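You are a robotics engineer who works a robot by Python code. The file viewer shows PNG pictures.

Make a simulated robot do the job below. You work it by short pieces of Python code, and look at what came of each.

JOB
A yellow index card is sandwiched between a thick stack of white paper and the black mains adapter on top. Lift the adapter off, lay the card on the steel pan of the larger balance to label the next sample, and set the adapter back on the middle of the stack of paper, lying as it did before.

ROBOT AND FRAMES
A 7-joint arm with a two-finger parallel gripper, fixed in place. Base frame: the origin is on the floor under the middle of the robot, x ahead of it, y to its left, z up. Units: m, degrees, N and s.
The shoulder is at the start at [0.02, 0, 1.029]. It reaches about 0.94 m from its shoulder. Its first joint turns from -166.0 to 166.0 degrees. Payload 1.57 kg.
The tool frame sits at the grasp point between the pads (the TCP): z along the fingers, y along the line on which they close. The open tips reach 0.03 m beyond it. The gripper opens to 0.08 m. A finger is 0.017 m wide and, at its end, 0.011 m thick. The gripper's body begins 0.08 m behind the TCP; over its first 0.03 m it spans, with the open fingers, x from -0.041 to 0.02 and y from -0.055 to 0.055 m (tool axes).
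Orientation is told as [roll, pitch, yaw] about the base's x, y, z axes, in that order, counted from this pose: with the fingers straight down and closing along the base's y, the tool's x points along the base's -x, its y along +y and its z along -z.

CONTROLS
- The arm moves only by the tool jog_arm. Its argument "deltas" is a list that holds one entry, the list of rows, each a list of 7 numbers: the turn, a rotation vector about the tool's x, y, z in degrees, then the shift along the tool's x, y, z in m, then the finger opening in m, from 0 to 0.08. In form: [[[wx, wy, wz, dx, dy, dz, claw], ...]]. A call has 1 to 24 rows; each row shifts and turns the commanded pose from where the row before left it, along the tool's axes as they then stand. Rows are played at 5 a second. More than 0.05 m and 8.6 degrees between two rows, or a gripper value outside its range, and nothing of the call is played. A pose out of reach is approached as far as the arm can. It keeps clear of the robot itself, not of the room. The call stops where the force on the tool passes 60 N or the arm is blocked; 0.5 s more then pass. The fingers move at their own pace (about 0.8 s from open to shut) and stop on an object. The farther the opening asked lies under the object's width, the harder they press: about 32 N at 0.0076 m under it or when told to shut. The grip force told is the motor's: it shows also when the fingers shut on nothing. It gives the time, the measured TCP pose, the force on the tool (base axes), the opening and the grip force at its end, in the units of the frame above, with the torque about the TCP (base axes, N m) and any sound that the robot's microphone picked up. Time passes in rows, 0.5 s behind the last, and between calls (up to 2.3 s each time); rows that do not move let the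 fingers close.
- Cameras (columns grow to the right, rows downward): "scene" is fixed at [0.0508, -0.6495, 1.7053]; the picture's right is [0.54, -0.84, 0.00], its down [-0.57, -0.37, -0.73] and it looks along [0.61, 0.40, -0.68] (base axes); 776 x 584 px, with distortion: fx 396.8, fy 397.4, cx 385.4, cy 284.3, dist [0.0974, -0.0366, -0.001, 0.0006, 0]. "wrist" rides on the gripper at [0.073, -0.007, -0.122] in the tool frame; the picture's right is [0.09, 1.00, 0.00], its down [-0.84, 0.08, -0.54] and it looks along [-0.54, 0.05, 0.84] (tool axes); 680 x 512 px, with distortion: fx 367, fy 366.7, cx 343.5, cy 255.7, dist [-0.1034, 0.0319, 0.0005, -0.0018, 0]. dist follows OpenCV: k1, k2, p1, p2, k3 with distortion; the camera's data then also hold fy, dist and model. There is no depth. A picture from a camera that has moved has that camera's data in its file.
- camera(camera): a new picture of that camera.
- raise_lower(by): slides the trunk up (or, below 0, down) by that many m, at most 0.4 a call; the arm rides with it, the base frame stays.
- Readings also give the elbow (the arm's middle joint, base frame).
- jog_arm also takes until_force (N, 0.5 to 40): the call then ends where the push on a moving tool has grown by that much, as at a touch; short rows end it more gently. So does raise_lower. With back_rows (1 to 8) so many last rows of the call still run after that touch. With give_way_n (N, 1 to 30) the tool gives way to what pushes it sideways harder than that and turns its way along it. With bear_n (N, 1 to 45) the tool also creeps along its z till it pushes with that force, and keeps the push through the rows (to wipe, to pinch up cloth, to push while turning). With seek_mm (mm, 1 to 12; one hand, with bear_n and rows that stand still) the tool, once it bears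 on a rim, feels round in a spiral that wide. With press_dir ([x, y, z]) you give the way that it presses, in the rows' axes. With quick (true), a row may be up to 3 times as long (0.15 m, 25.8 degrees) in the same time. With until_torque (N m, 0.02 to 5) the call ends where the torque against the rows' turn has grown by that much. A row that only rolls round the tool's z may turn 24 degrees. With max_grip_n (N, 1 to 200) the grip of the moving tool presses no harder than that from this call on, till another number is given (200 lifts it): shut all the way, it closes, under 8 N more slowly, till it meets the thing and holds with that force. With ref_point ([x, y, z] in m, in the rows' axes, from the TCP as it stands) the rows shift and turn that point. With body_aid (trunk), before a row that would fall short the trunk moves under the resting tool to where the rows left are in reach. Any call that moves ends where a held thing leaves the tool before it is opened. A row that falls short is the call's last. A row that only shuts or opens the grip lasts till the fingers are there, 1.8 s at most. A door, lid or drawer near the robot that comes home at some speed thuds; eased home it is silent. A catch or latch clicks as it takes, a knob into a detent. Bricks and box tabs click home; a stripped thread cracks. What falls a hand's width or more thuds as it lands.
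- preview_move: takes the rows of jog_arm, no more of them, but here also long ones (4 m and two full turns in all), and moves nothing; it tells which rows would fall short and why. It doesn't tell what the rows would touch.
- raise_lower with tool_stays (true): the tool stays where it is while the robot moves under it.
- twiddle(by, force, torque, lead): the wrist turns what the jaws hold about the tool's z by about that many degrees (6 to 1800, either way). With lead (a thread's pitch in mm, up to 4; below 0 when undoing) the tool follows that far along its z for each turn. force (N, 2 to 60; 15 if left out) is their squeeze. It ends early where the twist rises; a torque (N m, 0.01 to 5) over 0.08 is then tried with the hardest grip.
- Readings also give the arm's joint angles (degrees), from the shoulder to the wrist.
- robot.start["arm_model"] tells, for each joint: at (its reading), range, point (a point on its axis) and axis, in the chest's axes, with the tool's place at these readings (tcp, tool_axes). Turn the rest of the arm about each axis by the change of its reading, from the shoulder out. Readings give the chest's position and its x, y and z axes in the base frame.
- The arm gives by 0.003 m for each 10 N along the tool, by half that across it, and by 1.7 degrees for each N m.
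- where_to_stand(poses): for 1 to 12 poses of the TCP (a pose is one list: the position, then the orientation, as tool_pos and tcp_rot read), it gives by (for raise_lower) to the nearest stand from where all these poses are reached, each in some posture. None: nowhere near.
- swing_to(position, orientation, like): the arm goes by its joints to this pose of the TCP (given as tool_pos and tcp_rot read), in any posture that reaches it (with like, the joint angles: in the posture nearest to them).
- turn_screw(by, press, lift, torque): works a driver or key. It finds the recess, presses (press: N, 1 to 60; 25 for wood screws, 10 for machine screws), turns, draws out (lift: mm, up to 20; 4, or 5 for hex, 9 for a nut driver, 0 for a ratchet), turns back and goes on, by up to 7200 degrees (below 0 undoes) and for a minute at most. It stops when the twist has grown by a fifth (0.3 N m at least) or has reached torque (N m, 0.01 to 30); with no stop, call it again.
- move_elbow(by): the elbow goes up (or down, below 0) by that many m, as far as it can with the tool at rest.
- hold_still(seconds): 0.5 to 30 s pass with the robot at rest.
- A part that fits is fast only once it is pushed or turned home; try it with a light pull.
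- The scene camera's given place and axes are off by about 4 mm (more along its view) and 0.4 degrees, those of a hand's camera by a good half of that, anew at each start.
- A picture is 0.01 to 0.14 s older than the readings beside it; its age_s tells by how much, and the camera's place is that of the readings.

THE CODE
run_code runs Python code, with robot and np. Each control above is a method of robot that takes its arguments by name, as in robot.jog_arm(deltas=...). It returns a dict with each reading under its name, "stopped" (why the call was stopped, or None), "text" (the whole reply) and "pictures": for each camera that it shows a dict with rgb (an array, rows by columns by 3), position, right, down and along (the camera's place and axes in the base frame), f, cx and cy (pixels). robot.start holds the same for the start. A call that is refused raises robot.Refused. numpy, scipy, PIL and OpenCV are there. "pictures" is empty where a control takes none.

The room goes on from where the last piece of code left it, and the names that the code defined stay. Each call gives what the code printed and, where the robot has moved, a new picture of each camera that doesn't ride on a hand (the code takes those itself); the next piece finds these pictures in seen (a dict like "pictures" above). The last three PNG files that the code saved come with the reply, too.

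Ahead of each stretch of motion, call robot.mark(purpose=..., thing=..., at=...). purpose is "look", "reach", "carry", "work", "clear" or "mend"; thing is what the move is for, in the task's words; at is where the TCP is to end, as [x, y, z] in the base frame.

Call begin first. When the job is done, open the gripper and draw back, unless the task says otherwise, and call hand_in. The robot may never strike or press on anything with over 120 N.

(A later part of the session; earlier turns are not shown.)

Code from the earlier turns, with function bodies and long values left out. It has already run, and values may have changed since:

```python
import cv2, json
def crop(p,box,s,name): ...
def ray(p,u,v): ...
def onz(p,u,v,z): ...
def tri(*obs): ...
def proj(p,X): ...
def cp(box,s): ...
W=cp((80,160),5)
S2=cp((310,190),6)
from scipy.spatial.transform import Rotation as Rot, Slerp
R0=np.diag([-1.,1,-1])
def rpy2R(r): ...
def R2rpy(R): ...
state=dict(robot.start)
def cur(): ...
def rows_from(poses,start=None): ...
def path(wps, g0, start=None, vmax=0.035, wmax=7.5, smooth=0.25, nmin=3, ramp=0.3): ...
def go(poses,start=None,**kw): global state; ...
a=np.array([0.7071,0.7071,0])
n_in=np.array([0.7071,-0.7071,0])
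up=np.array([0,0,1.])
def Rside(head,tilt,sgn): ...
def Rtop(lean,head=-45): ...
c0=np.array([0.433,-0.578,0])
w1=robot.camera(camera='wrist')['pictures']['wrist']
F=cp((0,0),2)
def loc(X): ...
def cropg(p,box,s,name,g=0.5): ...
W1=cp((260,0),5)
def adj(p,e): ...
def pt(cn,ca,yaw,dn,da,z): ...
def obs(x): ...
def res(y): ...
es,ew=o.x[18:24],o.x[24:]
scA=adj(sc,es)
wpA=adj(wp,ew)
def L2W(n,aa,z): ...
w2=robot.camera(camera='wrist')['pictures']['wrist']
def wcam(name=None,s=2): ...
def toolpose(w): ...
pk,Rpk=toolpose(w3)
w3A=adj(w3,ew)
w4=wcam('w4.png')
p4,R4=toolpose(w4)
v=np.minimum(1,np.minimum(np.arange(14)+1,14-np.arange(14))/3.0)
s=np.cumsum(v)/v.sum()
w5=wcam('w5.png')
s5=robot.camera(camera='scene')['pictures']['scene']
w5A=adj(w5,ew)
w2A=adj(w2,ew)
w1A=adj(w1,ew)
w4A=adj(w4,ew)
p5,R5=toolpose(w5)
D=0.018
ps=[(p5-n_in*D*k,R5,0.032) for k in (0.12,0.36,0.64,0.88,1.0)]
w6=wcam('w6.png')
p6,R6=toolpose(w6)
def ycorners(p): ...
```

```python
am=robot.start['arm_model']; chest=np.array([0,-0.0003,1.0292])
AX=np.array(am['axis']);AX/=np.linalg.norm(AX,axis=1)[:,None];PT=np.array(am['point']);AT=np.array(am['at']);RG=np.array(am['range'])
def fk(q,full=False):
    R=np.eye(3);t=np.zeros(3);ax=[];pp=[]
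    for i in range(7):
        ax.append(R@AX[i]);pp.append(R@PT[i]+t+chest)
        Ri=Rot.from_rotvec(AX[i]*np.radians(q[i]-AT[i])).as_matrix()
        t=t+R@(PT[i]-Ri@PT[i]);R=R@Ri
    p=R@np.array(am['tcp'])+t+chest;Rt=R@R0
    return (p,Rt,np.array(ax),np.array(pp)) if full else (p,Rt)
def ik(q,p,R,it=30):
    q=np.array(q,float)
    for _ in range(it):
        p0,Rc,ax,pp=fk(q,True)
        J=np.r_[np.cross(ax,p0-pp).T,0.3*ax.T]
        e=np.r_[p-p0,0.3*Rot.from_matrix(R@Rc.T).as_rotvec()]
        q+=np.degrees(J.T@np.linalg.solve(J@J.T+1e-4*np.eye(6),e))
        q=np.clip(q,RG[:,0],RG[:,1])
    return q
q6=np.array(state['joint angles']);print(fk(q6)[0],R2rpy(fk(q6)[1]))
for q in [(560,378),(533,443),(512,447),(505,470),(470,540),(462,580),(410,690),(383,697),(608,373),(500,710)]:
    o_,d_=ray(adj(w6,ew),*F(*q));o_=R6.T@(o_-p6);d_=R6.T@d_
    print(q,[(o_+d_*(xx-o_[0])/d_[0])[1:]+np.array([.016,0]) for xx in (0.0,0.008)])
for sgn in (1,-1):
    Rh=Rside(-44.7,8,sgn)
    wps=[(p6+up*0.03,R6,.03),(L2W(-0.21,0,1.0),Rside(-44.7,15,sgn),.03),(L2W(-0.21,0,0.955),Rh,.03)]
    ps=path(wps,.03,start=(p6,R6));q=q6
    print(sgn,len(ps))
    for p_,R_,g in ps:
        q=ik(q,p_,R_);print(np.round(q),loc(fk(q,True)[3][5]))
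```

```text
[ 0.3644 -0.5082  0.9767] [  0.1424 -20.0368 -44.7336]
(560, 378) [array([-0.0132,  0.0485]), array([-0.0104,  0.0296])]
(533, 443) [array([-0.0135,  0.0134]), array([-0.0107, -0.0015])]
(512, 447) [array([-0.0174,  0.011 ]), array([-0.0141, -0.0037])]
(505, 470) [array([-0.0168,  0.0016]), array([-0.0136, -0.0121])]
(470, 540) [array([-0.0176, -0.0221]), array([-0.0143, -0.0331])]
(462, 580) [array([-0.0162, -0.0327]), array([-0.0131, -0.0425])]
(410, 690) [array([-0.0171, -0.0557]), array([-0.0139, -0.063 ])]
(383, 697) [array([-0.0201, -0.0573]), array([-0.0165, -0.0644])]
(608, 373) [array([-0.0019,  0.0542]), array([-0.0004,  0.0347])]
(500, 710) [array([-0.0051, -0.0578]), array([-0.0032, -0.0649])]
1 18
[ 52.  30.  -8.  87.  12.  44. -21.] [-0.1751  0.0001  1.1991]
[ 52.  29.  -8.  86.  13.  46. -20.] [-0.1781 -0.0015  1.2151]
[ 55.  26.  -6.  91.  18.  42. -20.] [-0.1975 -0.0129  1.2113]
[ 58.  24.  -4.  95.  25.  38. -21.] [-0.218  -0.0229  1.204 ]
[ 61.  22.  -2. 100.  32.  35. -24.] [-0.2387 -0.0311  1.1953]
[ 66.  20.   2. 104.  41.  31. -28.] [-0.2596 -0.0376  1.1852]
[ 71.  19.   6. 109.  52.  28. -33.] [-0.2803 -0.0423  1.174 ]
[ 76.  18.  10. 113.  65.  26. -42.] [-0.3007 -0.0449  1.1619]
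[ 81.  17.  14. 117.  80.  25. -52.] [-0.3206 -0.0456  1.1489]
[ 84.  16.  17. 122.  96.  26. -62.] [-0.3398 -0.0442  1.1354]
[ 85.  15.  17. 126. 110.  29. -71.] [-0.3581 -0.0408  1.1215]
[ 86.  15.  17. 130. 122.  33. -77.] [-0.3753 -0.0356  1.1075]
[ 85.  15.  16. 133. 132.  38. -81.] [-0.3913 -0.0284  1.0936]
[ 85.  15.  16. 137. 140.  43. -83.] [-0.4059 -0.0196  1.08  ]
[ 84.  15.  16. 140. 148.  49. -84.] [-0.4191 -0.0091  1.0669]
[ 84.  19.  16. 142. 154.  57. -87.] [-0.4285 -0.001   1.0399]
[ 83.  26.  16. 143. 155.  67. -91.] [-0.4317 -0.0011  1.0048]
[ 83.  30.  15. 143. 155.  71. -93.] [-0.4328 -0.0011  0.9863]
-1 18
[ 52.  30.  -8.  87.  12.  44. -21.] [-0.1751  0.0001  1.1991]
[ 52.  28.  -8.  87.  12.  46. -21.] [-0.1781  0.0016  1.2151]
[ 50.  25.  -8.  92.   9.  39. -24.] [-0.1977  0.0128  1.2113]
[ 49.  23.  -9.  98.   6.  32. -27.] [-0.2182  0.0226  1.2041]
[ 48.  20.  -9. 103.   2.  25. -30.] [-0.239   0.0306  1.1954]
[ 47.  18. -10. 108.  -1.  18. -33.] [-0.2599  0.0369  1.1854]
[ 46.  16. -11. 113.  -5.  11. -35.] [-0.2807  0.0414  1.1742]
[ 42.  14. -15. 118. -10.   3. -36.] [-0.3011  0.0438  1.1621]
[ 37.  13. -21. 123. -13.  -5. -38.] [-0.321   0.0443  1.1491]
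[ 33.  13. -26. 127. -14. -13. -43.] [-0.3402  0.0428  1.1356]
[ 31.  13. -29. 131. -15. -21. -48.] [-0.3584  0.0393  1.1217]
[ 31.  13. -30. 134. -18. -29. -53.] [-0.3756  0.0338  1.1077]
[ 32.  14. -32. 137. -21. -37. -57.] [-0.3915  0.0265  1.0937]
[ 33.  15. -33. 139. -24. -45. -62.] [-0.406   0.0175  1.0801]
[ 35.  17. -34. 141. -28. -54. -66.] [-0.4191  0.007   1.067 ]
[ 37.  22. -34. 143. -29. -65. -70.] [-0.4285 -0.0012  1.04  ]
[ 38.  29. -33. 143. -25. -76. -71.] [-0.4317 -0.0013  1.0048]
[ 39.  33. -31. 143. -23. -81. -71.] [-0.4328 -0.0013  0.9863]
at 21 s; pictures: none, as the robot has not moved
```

```python
sgn=-1
Rh=Rside(-44.7,5,sgn)
preh=L2W(-0.203,0.0005,0.9506)
wps=[(p6+up*0.035,R6,.032),(L2W(-0.203,0,0.995),Rside(-44.7,16,sgn),.022),(preh,Rh,.022)]
ps=path(wps,.032,start=(p6,R6),vmax=0.02,smooth=0.3)
keyp={'cam':[.073,-.007,-.122],'b1':[.02,.055,-.08],'b2':[-.041,.055,-.08],'b3':[.02,-.055,-.08],'tip1':[.0085,.027,.03],'tip2':[-.0085,.027,.03]}
for p_,R_,g in ps: print(' '.join(f"{k}:{loc(p_+R_@np.array(v))[0]:.3f},{loc(p_+R_@np.array(v))[2]:.3f}" for k,v in keyp.items()))
print(len(ps),robot.preview_move(deltas=[rows_from(ps,(p6,R6))])['text'])
```

```text
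cam:-0.208,1.072 b1:-0.144,1.051 b2:-0.087,1.072 b3:-0.144,1.051 tip1:-0.095,0.952 tip2:-0.079,0.958
cam:-0.208,1.085 b1:-0.144,1.064 b2:-0.087,1.085 b3:-0.144,1.064 tip1:-0.096,0.964 tip2:-0.080,0.970
cam:-0.212,1.096 b1:-0.149,1.074 b2:-0.092,1.096 b3:-0.146,1.076 tip1:-0.098,0.976 tip2:-0.083,0.982
cam:-0.222,1.093 b1:-0.163,1.069 b2:-0.107,1.093 b3:-0.152,1.081 tip1:-0.105,0.976 tip2:-0.089,0.983
cam:-0.233,1.087 b1:-0.178,1.060 b2:-0.125,1.086 b3:-0.159,1.081 tip1:-0.112,0.973 tip2:-0.098,0.981
cam:-0.243,1.080 b1:-0.192,1.051 b2:-0.142,1.078 b3:-0.167,1.082 tip1:-0.120,0.971 tip2:-0.106,0.978
cam:-0.253,1.074 b1:-0.206,1.041 b2:-0.159,1.069 b3:-0.175,1.082 tip1:-0.127,0.968 tip2:-0.113,0.976
cam:-0.263,1.068 b1:-0.219,1.031 b2:-0.176,1.059 b3:-0.183,1.082 tip1:-0.133,0.966 tip2:-0.121,0.974
cam:-0.271,1.062 b1:-0.232,1.022 b2:-0.193,1.049 b3:-0.192,1.082 tip1:-0.139,0.964 tip2:-0.129,0.972
cam:-0.279,1.057 b1:-0.243,1.012 b2:-0.209,1.038 b3:-0.200,1.082 tip1:-0.145,0.963 tip2:-0.136,0.970
cam:-0.287,1.052 b1:-0.254,1.003 b2:-0.225,1.026 b3:-0.209,1.081 tip1:-0.151,0.961 tip2:-0.143,0.968
cam:-0.294,1.048 b1:-0.263,0.995 b2:-0.239,1.015 b3:-0.219,1.080 tip1:-0.157,0.961 tip2:-0.150,0.966
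cam:-0.300,1.044 b1:-0.272,0.987 b2:-0.253,1.004 b3:-0.228,1.078 tip1:-0.162,0.960 tip2:-0.157,0.965
cam:-0.306,1.041 b1:-0.280,0.980 b2:-0.266,0.992 b3:-0.238,1.076 tip1:-0.168,0.960 tip2:-0.164,0.963
cam:-0.311,1.038 b1:-0.286,0.973 b2:-0.278,0.982 b3:-0.248,1.074 tip1:-0.173,0.960 tip2:-0.170,0.962
cam:-0.314,1.035 b1:-0.291,0.966 b2:-0.288,0.970 b3:-0.257,1.070 tip1:-0.177,0.959 tip2:-0.176,0.960
cam:-0.317,1.023 b1:-0.293,0.953 b2:-0.293,0.953 b3:-0.265,1.059 tip1:-0.179,0.952 tip2:-0.179,0.952
cam:-0.322,0.998 b1:-0.291,0.930 b2:-0.291,0.930 b3:-0.272,1.038 tip1:-0.178,0.938 tip2:-0.178,0.938
cam:-0.323,0.978 b1:-0.289,0.912 b2:-0.289,0.912 b3:-0.276,1.021 tip1:-0.176,0.927 tip2:-0.176,0.927
cam:-0.324,0.968 b1:-0.287,0.903 b2:-0.288,0.903 b3:-0.278,1.012 tip1:-0.175,0.921 tip2:-0.176,0.921
20 every row is in reach
at 21 s; pictures: scene
```

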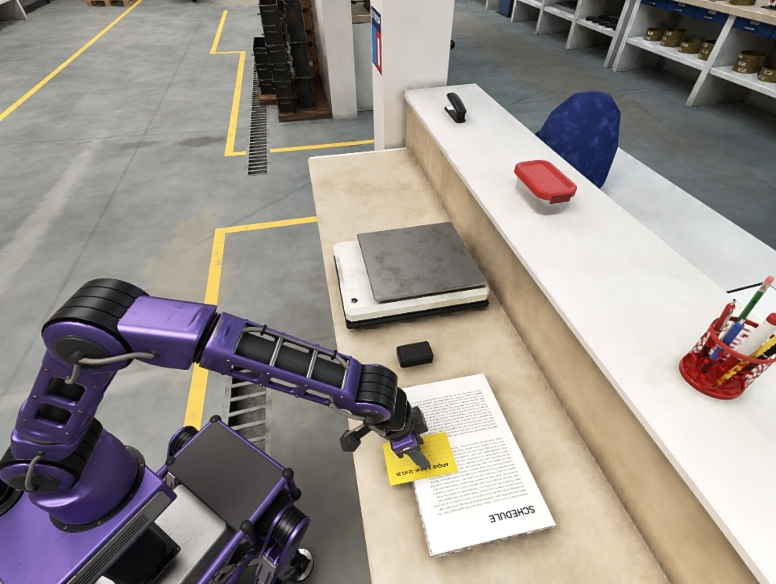

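```python
preh=L2W(-0.205,0.0005,0.953)
wps=[(p6+up*0.042,R6,.032),(L2W(-0.205,0,1.008),Rside(-44.7,18,sgn),.022),(preh,Rh,.022)]
ps=path(wps,.032,start=(p6,R6),vmax=0.02,smooth=0.3)
robot.mark(purpose='reach',thing='yellow index card',at=L2W(-0.165,0,0.951).tolist())
go(ps,start=(p6,R6))
w7=wcam('w7.png');p7,R7=toolpose(w7);print(loc(p7),R2rpy(R7),R2rpy(Rh),Rot.from_matrix(R7.T@Rh).as_rotvec(degrees=True))
s7=robot.camera(camera='scene')['pictures']['scene'];crop(s7,(270,330,570,570),4,'s7.png')
```

```text
21 rows
t: 25.2
tool_pos: [0.2899, -0.4325, 0.954]
tcp_rot: [-84.5, -0.1, 45.1]
ft_force: [0.0, -0.5, -0.6]
moment: [-0.02, 0.01, -0.01]
width: 0.0233
grasp_force: 0.1
joint angles: [44.2, 34.4, -25.3, 141.8, -21.4, -83.6, -74.5]
elbow: [0.1756, -0.1737, 1.307]
joints allow a turn about the tool's z of: [360.0, -190.0]
trunk travel left (down, up): [-0.044, 0.071]
chest position: [-0.0001, -0.0004, 1.0293]
chest axes: [[1.0, 0.0, 0.0], [0.0, 1.0, -0.0001], [0.0, 0.0001, 1.0]]
[-0.2048  0.0022  0.9536] [-84.4828  -0.0377  45.1226] [-85.    0.   45.3] [ 0.5172 -0.1732 -0.0538]
at 25 s; pictures: scene, w7.png, s7.png
```

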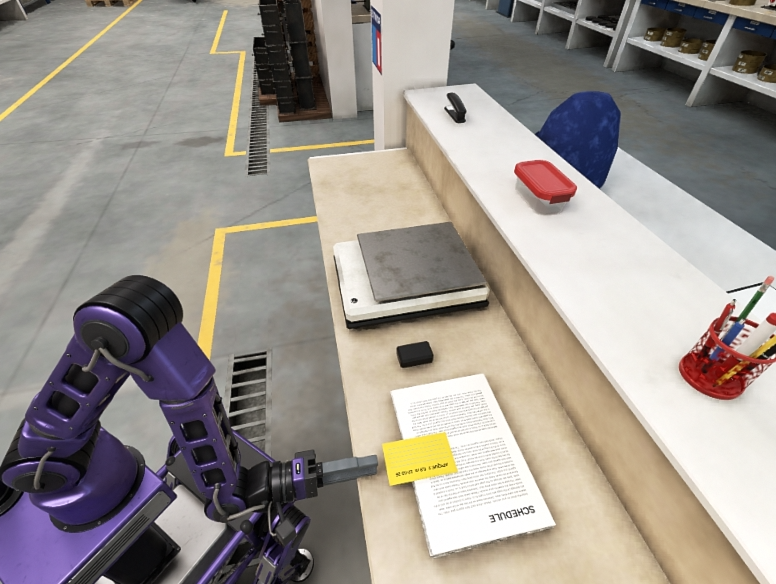

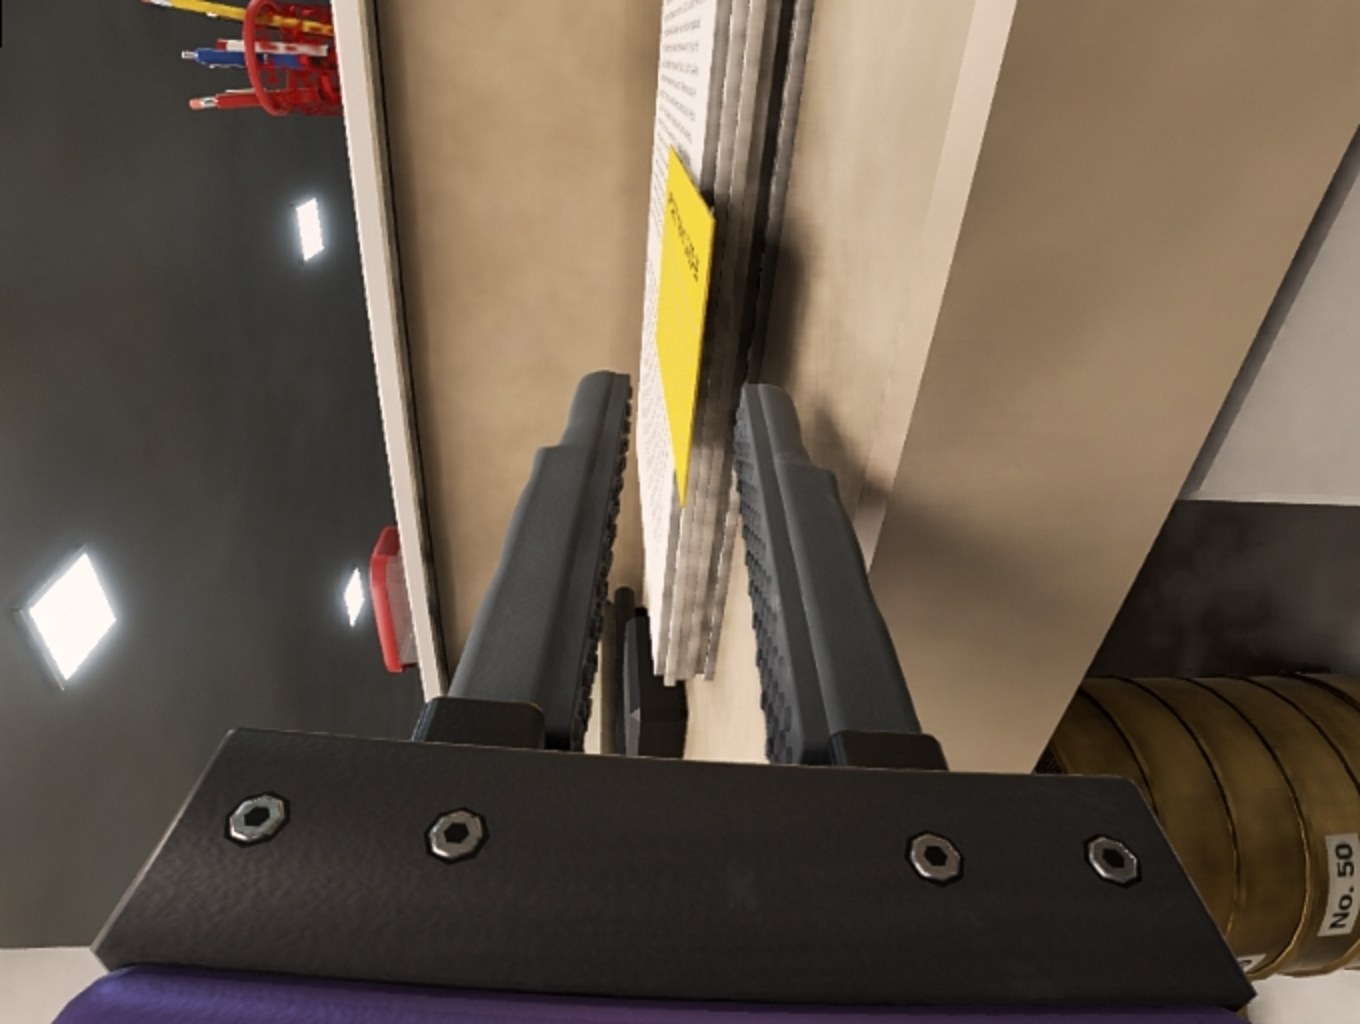

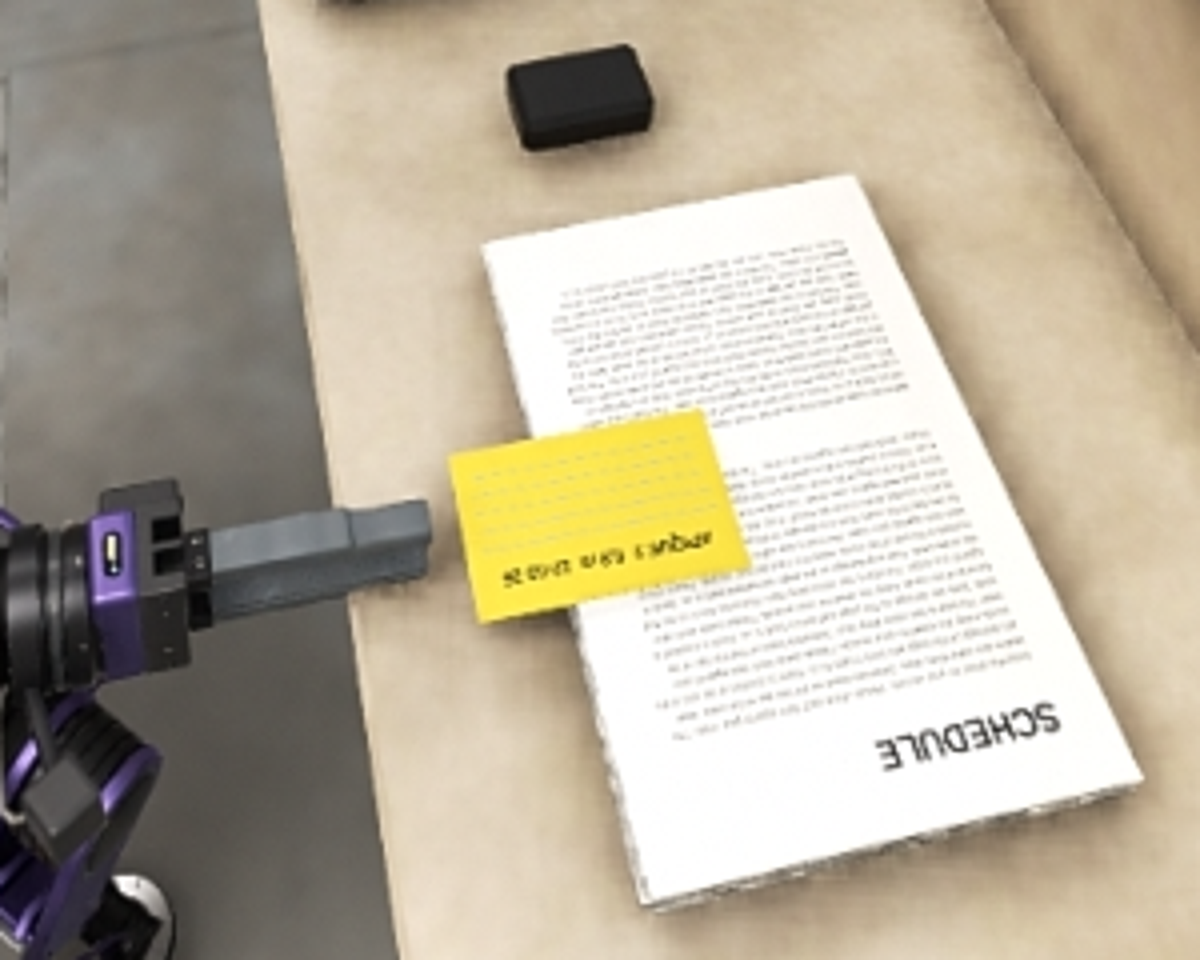

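```python
w7A=adj(w7,ew); s7A=adj(s7,es); S7=cp((270,330),4)
for q,r in [((714,217),(479,624)),((683,507),(447,455)),((670,147),(751,568)),((657,340),(702,407))]:
    X,e=tri((w7A,*F(*q)),(s7A,*S7(*r)));print(loc(X),e)
def ona(p,u,v,aa):
    o_,d_=ray(p,u,v);return o_+d_*(aa-(o_-c0)@a)/(d_@a)
for q in [(745,383),(786,390),(630,374),(836,474)]: print(q,loc(ona(w7A,*F(*q),0.0022-0.0085)))
print('model lower tip',loc(p7+R7@np.array([0,.0116,.03])))
# pan edge in the wrist pictures
for w,q in [(w6,(1302,905)),(w5,(1328,900)),(w1,(1340,722))]:
    print([loc(ona(adj(w,ew),*F(*q),aa)) for aa in (0.35,0.36,0.37)])
print([loc(ona(w3A,*F(*q),aa)) for q in [(1205,908),(1358,838)] for aa in (0.35,0.36,0.37)])
print([loc(onz(scA,*S2(*q),1.017)) for q in [(283,266),(850,192),(1060,552),(392,660)]])
print([loc(onz(scA,*S2(*q),0.995)) for q in [(150,325),(225,720)]])
```

```text
[-0.1601 -0.0399  0.945 ] [0.00011356947339897765, 0.00011356947339911632]
[-0.159   0.0362  0.945 ] [0.0003279775056365044, 0.0003279775056364768]
[-0.0341 -0.041   0.945 ] [0.0007808430415904742, 0.0007808430415904323]
[-0.0318  0.0347  0.9445] [0.00020385535437160996, 0.0002038553543716763]
(745, 383) [-0.1719 -0.0063  0.9357]
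(786, 390) [-0.1747 -0.0063  0.9267]
(630, 374) [-0.1701 -0.0063  0.9617]
(836, 474) [-0.2123 -0.0063  0.9253]
model lower tip [-0.176   0.0023  0.9392]
[array([0.1647, 0.35  , 1.0051]), array([0.1752, 0.36  , 1.0034]), array([0.1857, 0.37  , 1.0017])]
[array([0.1669, 0.35  , 1.0057]), array([0.1769, 0.36  , 1.004 ]), array([0.1869, 0.37  , 1.0023])]
[array([0.1663, 0.35  , 1.0083]), array([0.175 , 0.36  , 1.0044]), array([0.1836, 0.37  , 1.0006])]
[array([-0.004 ,  0.35  ,  1.0221]), array([0.0084, 0.36  , 1.0202]), array([0.0208, 0.37  , 1.0183]), array([-0.0439,  0.35  ,  1.0176]), array([-0.0349,  0.36  ,  1.0153]), array([-0.0258,  0.37  ,  1.013 ])]
[array([-0.1129,  0.6234,  1.017 ]), array([0.1728, 0.6234, 1.017 ]), array([0.1732, 0.3533, 1.017 ]), array([-0.111,  0.35 ,  1.017])]
[array([-0.1797,  0.6197,  0.995 ]), array([-0.1798,  0.3524,  0.995 ])]
at 25 s; pictures: none, as the robot has not moved
```

```python
pin=p7+n_in*0.04-a*0.003
ps=path([(pin,R7,.022),(pin+up*0.0065,R7,.022)],.022,start=(p7,R7),vmax=0.009,smooth=0.4)
ps+=[(pin+up*0.0065,R7,0.0)]
go(ps,start=(p7,R7))
w8=wcam('w8.png');p8,R8=toolpose(w8);print(loc(p8),R2rpy(R8))
s8=robot.camera(camera='scene')['pictures']['scene'];crop(s8,(270,330,570,570),4,'s8.png')
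```

```text
9 rows
t: 27.6
tool_pos: [0.3137, -0.4626, 0.9612]
tcp_rot: [-84.5, -0.1, 45.1]
ft_force: [0.1, -0.9, -0.6]
moment: [-0.01, 0.0, 0.03]
width: 0.0012
grasp_force: 32.1
joint angles: [43.2, 34.9, -24.6, 135.3, -20.1, -77.6, -72.7]
elbow: [0.1806, -0.1704, 1.3044]
joints allow a turn about the tool's z of: [360.0, -190.0]
trunk travel left (down, up): [-0.044, 0.071]
chest position: [-0.0001, -0.0004, 1.0292]
chest axes: [[1.0, 0.0, 0.0], [0.0, 1.0, 0.0], [0.0, 0.0, 1.0]]
[-0.1649  0.0006  0.9617] [-84.5882   0.0005  45.1176]
at 28 s; pictures: scene, w8.png, s8.png
```

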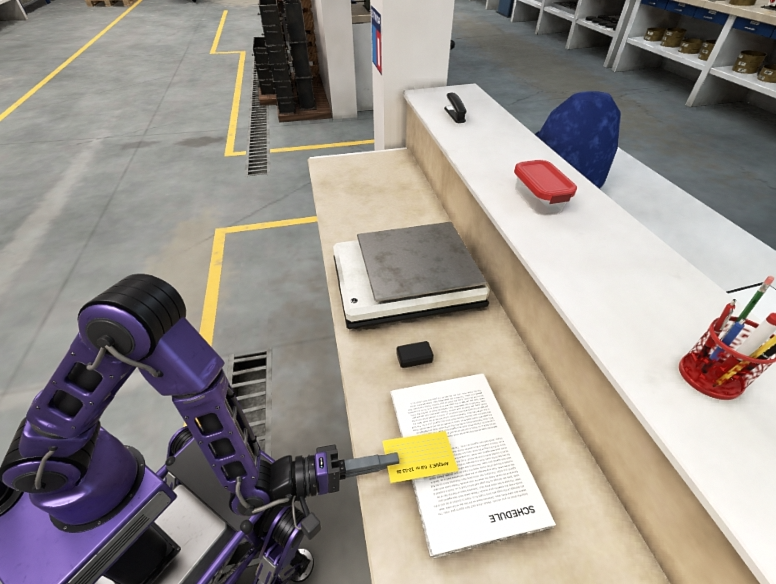

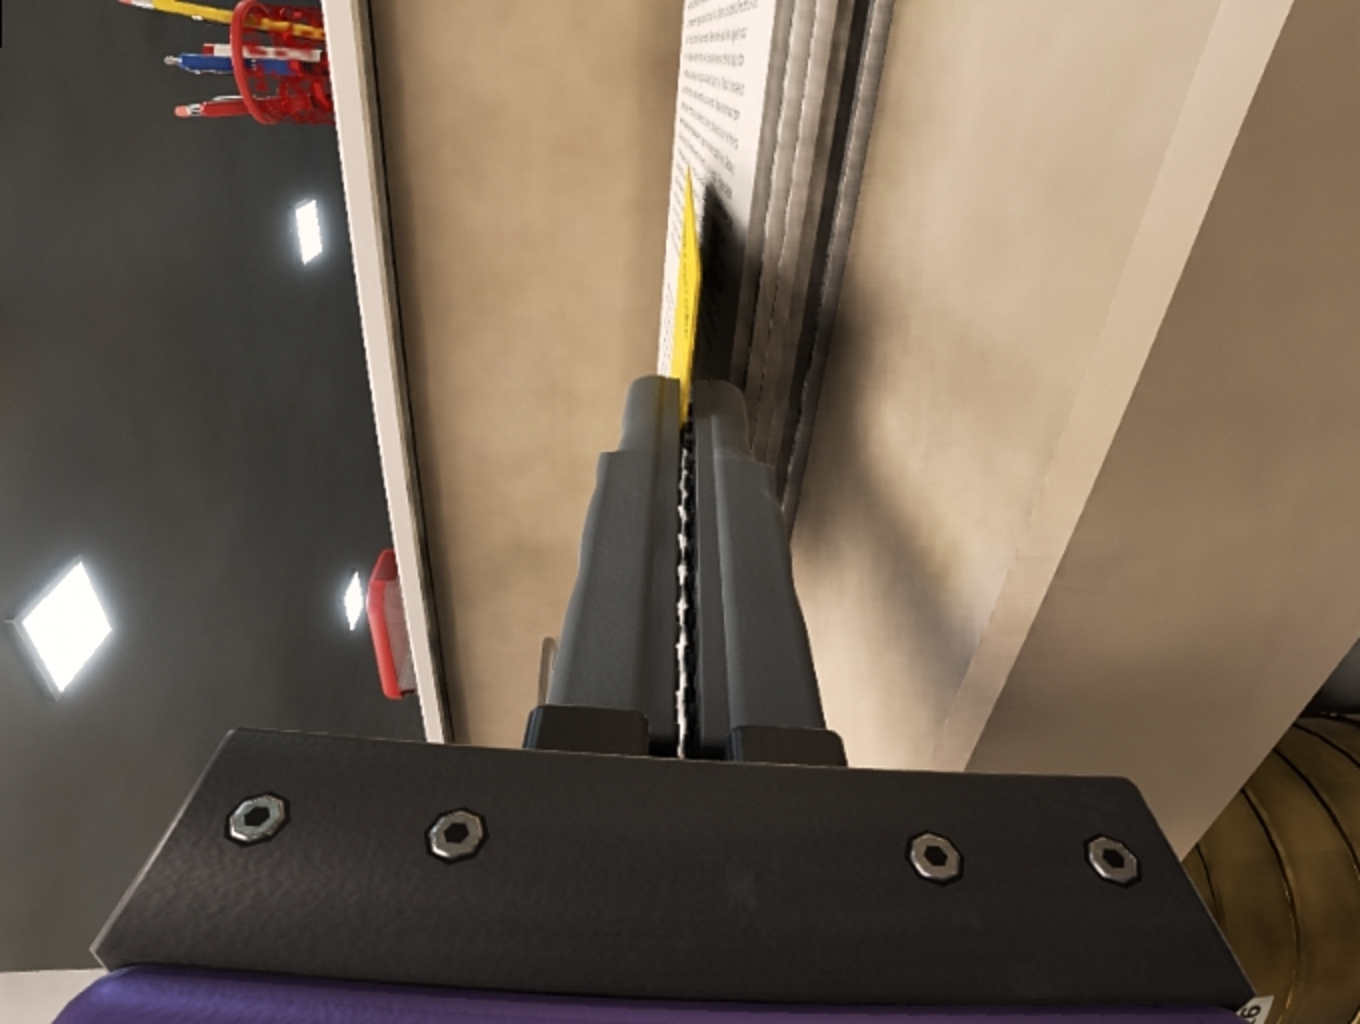

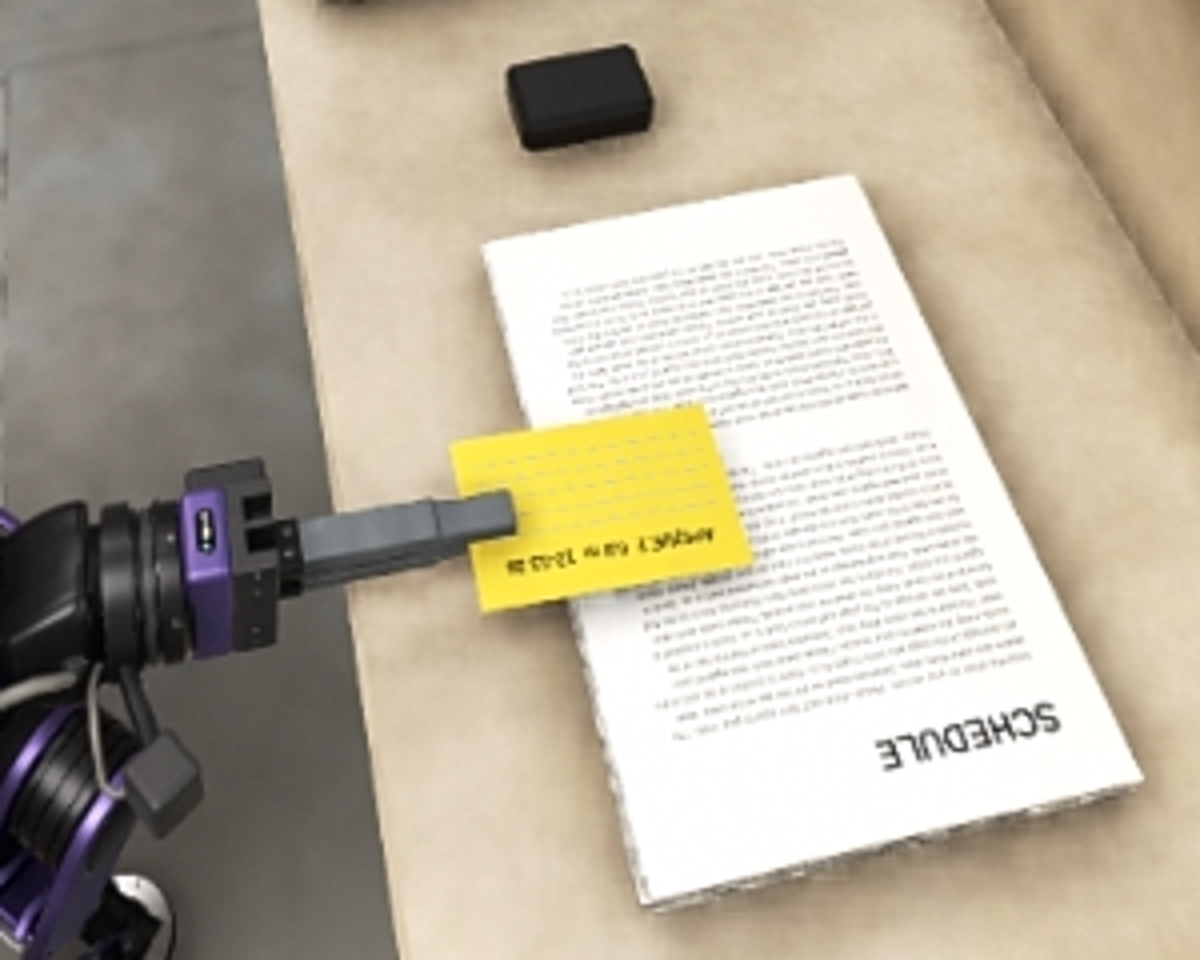

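```python
zp=1.016
Rp=Rside(-44.9,18,sgn)
far=L2W(0.074,0.476,zp)
pp_=far-Rp[:,2]*0.132
hov=pp_+up*0.015
wps=[(p8+up*0.055,R8,0.0),(L2W(-0.10,0.27,1.10),Rside(-44.9,13,sgn),0.0),(pp_+up*0.04,Rp,0.0),(hov,Rp,0.0)]
psc=path(wps,0.0,start=(p8,R8),vmax=0.034,smooth=0.25)
print(len(psc),robot.preview_move(deltas=[rows_from(psc,(p8,R8))])['text'])
rel=path([(L2W(-0.06,0.476,1.062),Rside(-44.9,56,sgn),0.04),(L2W(-0.09,0.46,1.09),Rside(-44.9,56,sgn),0.04),(pk+up*0.10,Rpk,0.07),(pk,Rpk,0.07)],0,start=(pp_,Rp))
q=np.array(state['joint angles'])
for p_,R_,g in psc+rel:
    q=ik(q,p_,R_);print(np.round(q),loc(p_),'cardend',loc(p_+R_[:,2]*.132)[2].round(3),'body',loc(p_+R_@np.array([-.041,.055,-.08])))
allp=[w for w in wps]+rel[1::2]
print(robot.preview_move(deltas=[rows_from(allp,(p8,R8))])['text'])
```

```text
20 every row is in reach
[ 43.  32. -25. 136. -21. -76. -73.] [-0.1649  0.0006  0.9725] cardend 0.96 body [-0.2498  0.0414  0.9253]
[ 42.  29. -26. 136. -22. -72. -72.] [-0.1649  0.0008  0.9938] cardend 0.981 body [-0.2498  0.0416  0.9466]
[ 40.  24. -26. 136. -21. -67. -72.] [-0.1621  0.0122  1.0174] cardend 1.004 body [-0.2472  0.053   0.9705]
[ 36.  21. -25. 136. -17. -62. -75.] [-0.1555  0.0395  1.0287] cardend 1.014 body [-0.2413  0.0803  0.9832]
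[ 32.  19. -23. 136. -12. -57. -77.] [-0.1483  0.0695  1.038 ] cardend 1.021 body [-0.2348  0.1104  0.9937]
[ 28.  17. -22. 135.  -6. -53. -81.] [-0.1411  0.0996  1.0473] cardend 1.028 body [-0.2282  0.1404  1.0043]
[ 24.  16. -21. 133.   0. -48. -85.] [-0.1338  0.1296  1.0566] cardend 1.036 body [-0.2216  0.1705  1.0149]
[ 20.  15. -20. 131.   7. -44. -89.] [-0.1266  0.1597  1.0659] cardend 1.043 body [-0.2149  0.2005  1.0255]
[ 16.  15. -19. 128.  14. -41. -94.] [-0.1193  0.1897  1.0749] cardend 1.05 body [-0.2083  0.2306  1.0358]
[ 13.  15. -19. 124.  21. -38. -99.] [-0.1121  0.22    1.0825] cardend 1.056 body [-0.2016  0.2609  1.0447]
[   9.   16.  -19.  121.   29.  -35. -105.] [-0.1048  0.2505  1.0887] cardend 1.06 body [-0.1948  0.2913  1.0522]
[   5.   18.  -19.  117.   37.  -33. -111.] [-0.0975  0.2812  1.0934] cardend 1.063 body [-0.188   0.322   1.0582]
[   2.   20.  -20.  112.   45.  -32. -117.] [-0.0901  0.3121  1.0965] cardend 1.065 body [-0.1811  0.3529  1.0625]
[  -1.   23.  -20.  108.   53.  -30. -123.] [-0.0828  0.3432  1.0982] cardend 1.065 body [-0.1742  0.384   1.0654]
[  -4.   26.  -21.  103.   62.  -29. -130.] [-0.0754  0.3745  1.0984] cardend 1.063 body [-0.1673  0.4153  1.0668]
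[  -6.   29.  -21.   97.   70.  -29. -137.] [-0.068   0.4059  1.0979] cardend 1.061 body [-0.1603  0.4467  1.0675]
[  -7.   33.  -21.   91.   80.  -28. -145.] [-0.0606  0.4373  1.0974] cardend 1.059 body [-0.1533  0.4781  1.0683]
[  -7.   36.  -20.   85.   89.  -29. -154.] [-0.0533  0.4682  1.0964] cardend 1.056 body [-0.1464  0.509   1.0685]
[  -8.   38.  -20.   84.   88.  -30. -152.] [-0.0515  0.4758  1.0825] cardend 1.042 body [-0.1447  0.5166  1.055 ]
[  -8.   39.  -20.   84.   86.  -29. -149.] [-0.0515  0.4758  1.0718] cardend 1.031 body [-0.1447  0.5166  1.0442]
[  -7.   39.  -19.   84.   89.  -29. -152.] [-0.0521  0.4758  1.0571] cardend 1.011 body [-0.1463  0.5166  1.0335]
[  -4.   38.  -15.   82.  101.  -28. -166.] [-0.0532  0.4758  1.0578] cardend 1.001 body [-0.149   0.5166  1.0421]
[  19.   39.   19.   77.  100.  -42. -172.] [-0.0548  0.4759  1.0588] cardend 0.988 body [-0.1519  0.5167  1.0553]
[  36.   47.   51.   72.   93.  -57. -172.] [-0.0564  0.4759  1.0598] cardend 0.975 body [-0.1531  0.5167  1.0686]
[  39.   55.   67.   65.   90.  -69. -172.] [-0.058   0.4759  1.0608] cardend 0.964 body [-0.1529  0.5168  1.0817]
[  39.   61.   76.   57.   90.  -78. -172.] [-0.0609  0.4752  1.063 ] cardend 0.956 body [-0.1524  0.5161  1.0957]
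[  41.   60.   80.   60.   90.  -81. -172.] [-0.0772  0.4667  1.078 ] cardend 0.969 body [-0.1676  0.5076  1.1136]
[  44.   59.   83.   63.   90.  -83. -172.] [-0.0879  0.4519  1.0884] cardend 0.978 body [-0.1759  0.4962  1.1257]
[  47.   60.   85.   64.   90.  -84. -172.] [-0.0846  0.434   1.0861] cardend 0.975 body [-0.1666  0.4855  1.1275]
[  49.   60.   86.   65.   90.  -85. -172.] [-0.0808  0.416   1.0834] cardend 0.971 body [-0.1561  0.4738  1.1292]
[  51.   61.   87.   66.   90.  -86. -172.] [-0.077   0.398   1.0807] cardend 0.967 body [-0.1448  0.4611  1.1311]
[  53.   62.   88.   66.   90.  -87. -172.] [-0.0733  0.38    1.078 ] cardend 0.963 body [-0.133   0.4471  1.1331]
[  55.   62.   89.   67.   91.  -87. -172.] [-0.0695  0.362   1.0753] cardend 0.959 body [-0.1207  0.432   1.1352]
[  57.   62.   89.   67.   92.  -87. -168.] [-0.0658  0.3441  1.0726] cardend 0.955 body [-0.1081  0.4157  1.1373]
[  59.   63.   90.   67.   93.  -87. -163.] [-0.062   0.3261  1.0699] cardend 0.951 body [-0.0952  0.398   1.1394]
[  61.   63.   90.   67.   94.  -87. -157.] [-0.0583  0.3081  1.0672] cardend 0.947 body [-0.0824  0.3791  1.1412]
[  63.   64.   91.   66.   95.  -87. -152.] [-0.0545  0.2901  1.0645] cardend 0.943 body [-0.0696  0.359   1.1429]
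[  65.   64.   91.   66.   96.  -87. -147.] [-0.0507  0.2722  1.0618] cardend 0.94 body [-0.0571  0.3375  1.1442]
[  67.   65.   92.   66.   97.  -87. -142.] [-0.0471  0.2548  1.0581] cardend 0.935 body [-0.0452  0.3155  1.1442]
[  68.   66.   92.   67.   98.  -86. -136.] [-0.0445  0.2425  1.0455] cardend 0.922 body [-0.0348  0.2976  1.1348]
[  70.   67.   91.   69.   97.  -84. -135.] [-0.0432  0.2363  1.0225] cardend 0.899 body [-0.0332  0.2911  1.1119]
[  71.   70.   90.   72.   95.  -82. -133.] [-0.0431  0.2355  0.9901] cardend 0.866 body [-0.033   0.2903  1.0795]
[  71.   71.   88.   74.   94.  -80. -132.] [-0.0431  0.2355  0.9676] cardend 0.844 body [-0.033   0.2903  1.057 ]
[  72.   72.   88.   75.   93.  -79. -131.] [-0.0431  0.2355  0.9563] cardend 0.833 body [-0.033   0.2903  1.0457]
would fall short: row 6, 7, 8, 9, 10, 11 (row 6: joint 7 at its end (1 is at the shoulder); short by 0.003 m and 10.0 degrees; another posture of the arm reaches the last pose; with body_aid the robot looks for a place from which the rows are in reach)
at 28 s; pictures: scene
```

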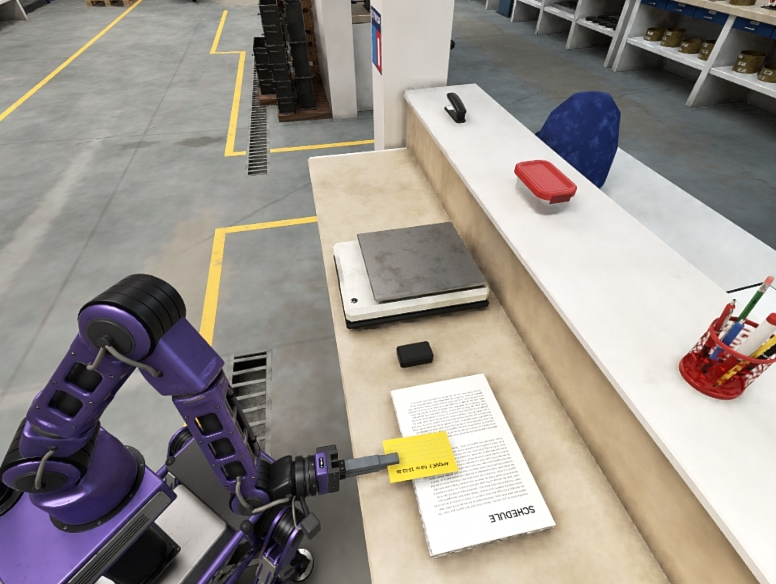

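```python
def hv(h): return np.array([np.cos(np.radians(h)),np.sin(np.radians(h)),0])
def plan(head,cn=0.015,ca=0.478):
    Rp=Rside(head,18,sgn); h=hv(head)
    far=L2W(cn,ca,zp)+h*0.0635
    pp_=far-Rp[:,2]*0.132
    wps=[(p8+up*0.055,R8,0.0),(L2W(-0.10,0.25,1.10),Rside(-44.9+(head+44.9)*0.56,13,sgn),0.0),(pp_+up*0.04,Rp,0.0),(pp_+up*0.015,Rp,0.0)]
    psc=path(wps,0.0,start=(p8,R8),vmax=0.034,smooth=0.25)
    e=pp_.copy();e[2]=1.06
    rel=path([(e-h*0.0,Rside(head,56,sgn),0.04),(e-h*0.035+up*0.01,Rside(head,56,sgn),0.04),(pk+up*0.14,Rpk,0.07),(pk,Rpk,0.07)],0,start=(pp_,Rp))
    return pp_,Rp,psc,rel
for head in (-25,-20,-15,-10,-5):
    pp_,Rp,psc,rel=plan(head)
    q=np.array(state['joint angles']);Q=[]
    for p_,R_,g in psc+rel: q=ik(q,p_,R_);Q.append(q)
    Q=np.array(Q)
    print(head,len(psc),np.round(Q[len(psc)-1]),np.round(Q[len(psc)+5]),np.round(Q[-1]),np.abs(np.diff(Q,axis=0)).max(0).round())
    print('   ',robot.preview_move(deltas=[rows_from(psc[2::3]+rel[:8]+rel[8::2],(p8,R8))])['text'])
```

```text
-25 19 [  2.  33. -17.  93.  18. -17. -96.] [  1.  43. -29.  62.  21.  45. -92.] [  6.  49. -48.  75.  41.  52. -14.] [ 3.  5.  5.  9.  3. 13.  6.]
    every row is in reach
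-20 19 [  9.  32. -11.  94.  -1. -18. -83.] [ 19.  40.   2.  63.  -4.  42. -85.] [ 20.  42. -22.  75.  16.  46.   1.] [ 3.  5.  4.  9.  2. 13.  6.]
    every row is in reach
-15 19 [ 16.  32.  -6.  94. -19. -19. -70.] [ 37.  44.  35.  62. -30.  46. -78.] [ 38.  40.   8.  75. -12.  46.  18.] [10.  5. 15.  9.  7. 14.  7.]
    every row is in reach
-10 19 [ 21.  32.  -2.  93. -37. -21. -58.] [ 49.  53.  62.  62. -53.  53. -75.] [ 54.  44.  35.  75. -37.  51.  33.] [23.  8. 37.  9. 16. 23. 13.]
Traceback (most recent call last):
  File "code22", line 18, in <module>
    print('   ',robot.preview_move(deltas=[rows_from(psc[2::3]+rel[:8]+rel[8::2],(p8,R8))])['text'])
                ~~~~~~~~~~~~~~~~~~^^^^^^^^^^^^^^^^^^^^^^^^^^^^^^^^^^^^^^^^^^^^^^^^^^^^^^^^^
Refused: the rows must be a list of 1 to 24 entries
at 28 s; pictures: scene
```

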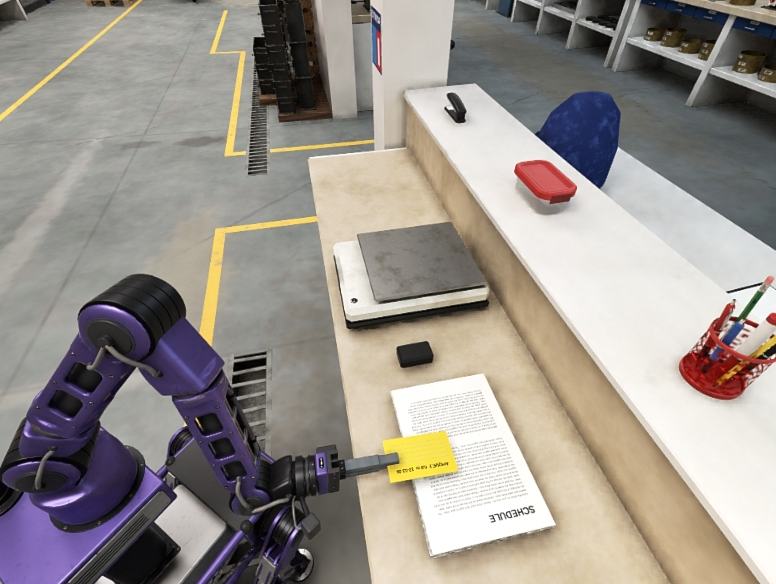

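```python
head=-20
pp_,Rp,psc,rel=plan(head)
robot.mark(purpose='carry',thing='yellow index card',at=pp_.tolist())
go(psc,start=(p8,R8))
w9=wcam('w9.png');p9,R9=toolpose(w9);print(loc(p9),R2rpy(R9),loc(pp_))
s9=robot.camera(camera='scene')['pictures']['scene'];crop(s9,(290,180,510,350),5,'s9.png')
```

```text
19 rows
t: 31.9
tool_pos: [0.7198, -0.2301, 1.0706]
tcp_rot: [-72.2, 0.1, 69.9]
ft_force: [-0.5, -1.1, 1.4]
moment: [0.01, 0.0, 0.01]
width: 0.0012
grasp_force: 31.5
joint angles: [9.3, 32.2, -11.1, 94.3, -1.4, -18.2, -82.7]
elbow: [0.2377, -0.0443, 1.3155]
joints allow a turn about the tool's z of: [360.0, -240.0]
trunk travel left (down, up): [-0.044, 0.071]
chest position: [-0.0002, -0.0004, 1.0292]
chest axes: [[1.0, 0.0, 0.0001], [0.0, 1.0, 0.0], [-0.0001, 0.0, 1.0]]
[-0.0428  0.4516  1.0722] [-72.1483   0.1524  69.9905] [-0.0412  0.4518  1.0568]
at 32 s; pictures: scene, w9.png, s9.png
```

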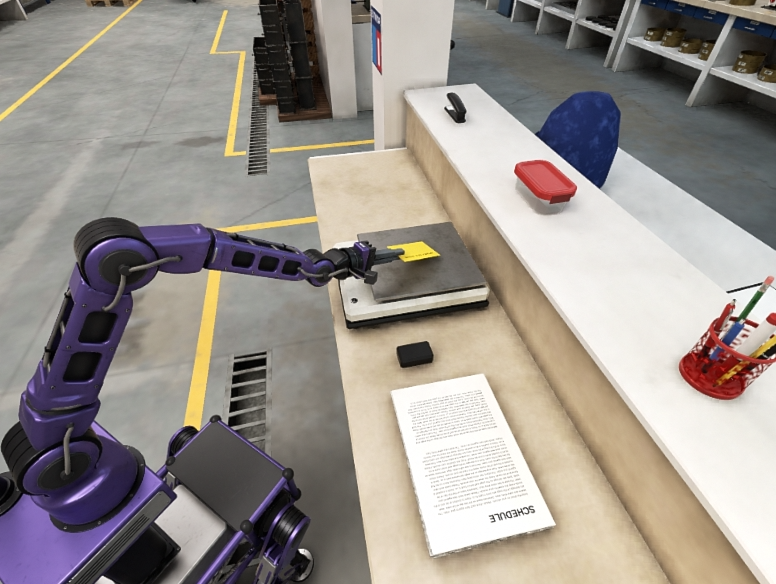

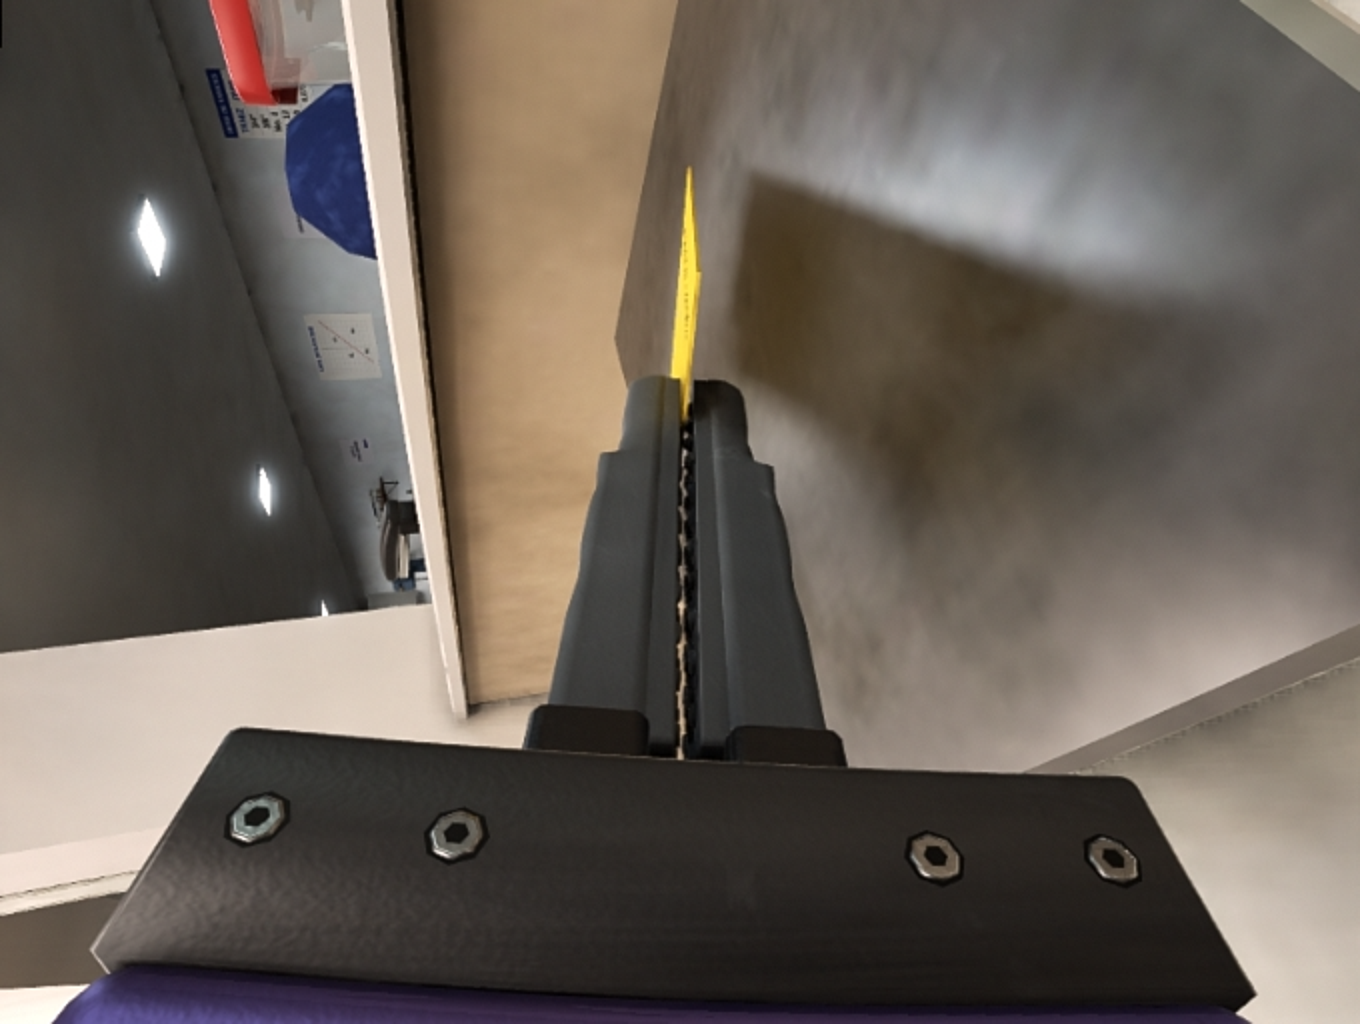

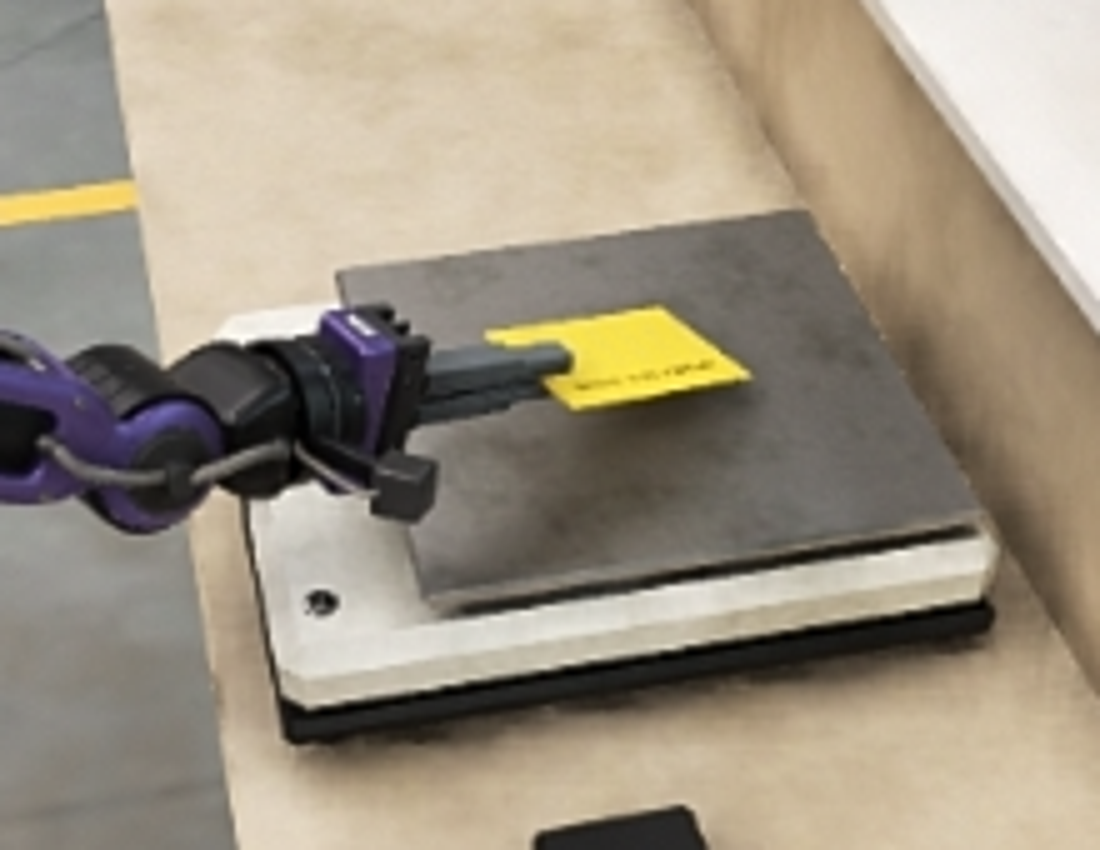

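```python
w9A=adj(w9,ew); s9A=adj(s9,es); S9=cp((290,180),5)
X,e=tri((w9A,*F(615,340)),(scA,*S2(850,192)));print('pan corner',loc(X),e)
Xc,e=tri((w9A,*F(689,166)),(s9A,*S9(752,378)));print('card corner',loc(Xc),e,R9.T@(Xc-p9))
for zz in (1.005,1.01,1.015,1.02):
    M=Xc.copy();M[2]=2*zz-M[2]
    print(zz,'mirror',(proj(w9A,M)+.5)*2,'edges',[loc(onz(w9A,*F(*q),zz))[:2] for q in [(1025,771),(1358,624),(1242,0),(1358,92),(678,0),(615,340)]],'scene',[loc(onz(scA,*S2(*q),zz))[:2] for q in [(392,660),(850,192)]])
```

```text
pan corner [0.1722 0.626  1.0177] [0.00237277912082848, 0.002372779120828455]
card corner [0.0858 0.4633 1.0327] [0.0020885667712416847, 0.0020885667712414397] [0.0435 0.0004 0.1277]
1.005 mirror [[849.2205 173.746 ]] edges [array([-0.1058,  0.4742]), array([-0.1056,  0.3994]), array([-0.0283,  0.3603]), array([-0.0514,  0.3605]), array([0.2185, 0.4685]), array([0.2144, 0.6711])] scene [array([-0.1091,  0.3617]), array([0.1797, 0.6399])]
1.01 mirror [[823.1448 171.5977]] edges [array([-0.1062,  0.468 ]), array([-0.106 ,  0.3966]), array([-0.0323,  0.3593]), array([-0.0544,  0.3595]), array([0.2031, 0.4625]), array([0.1991, 0.6558])] scene [array([-0.1099,  0.3568]), array([0.1768, 0.6331])]
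1.015 mirror [[796.2927 169.4731]] edges [array([-0.1067,  0.4617]), array([-0.1065,  0.3938]), array([-0.0364,  0.3583]), array([-0.0573,  0.3585]), array([0.1876, 0.4565]), array([0.1839, 0.6404])] scene [array([-0.1107,  0.3519]), array([0.1739, 0.6262])]
1.02 mirror [[768.6497 167.3796]] edges [array([-0.1072,  0.4554]), array([-0.107 ,  0.3909]), array([-0.0404,  0.3572]), array([-0.0603,  0.3574]), array([0.1722, 0.4505]), array([0.1686, 0.625 ])] scene [array([-0.1115,  0.347 ]), array([0.1711, 0.6193])]
at 32 s; pictures: none, as the robot has not moved
```

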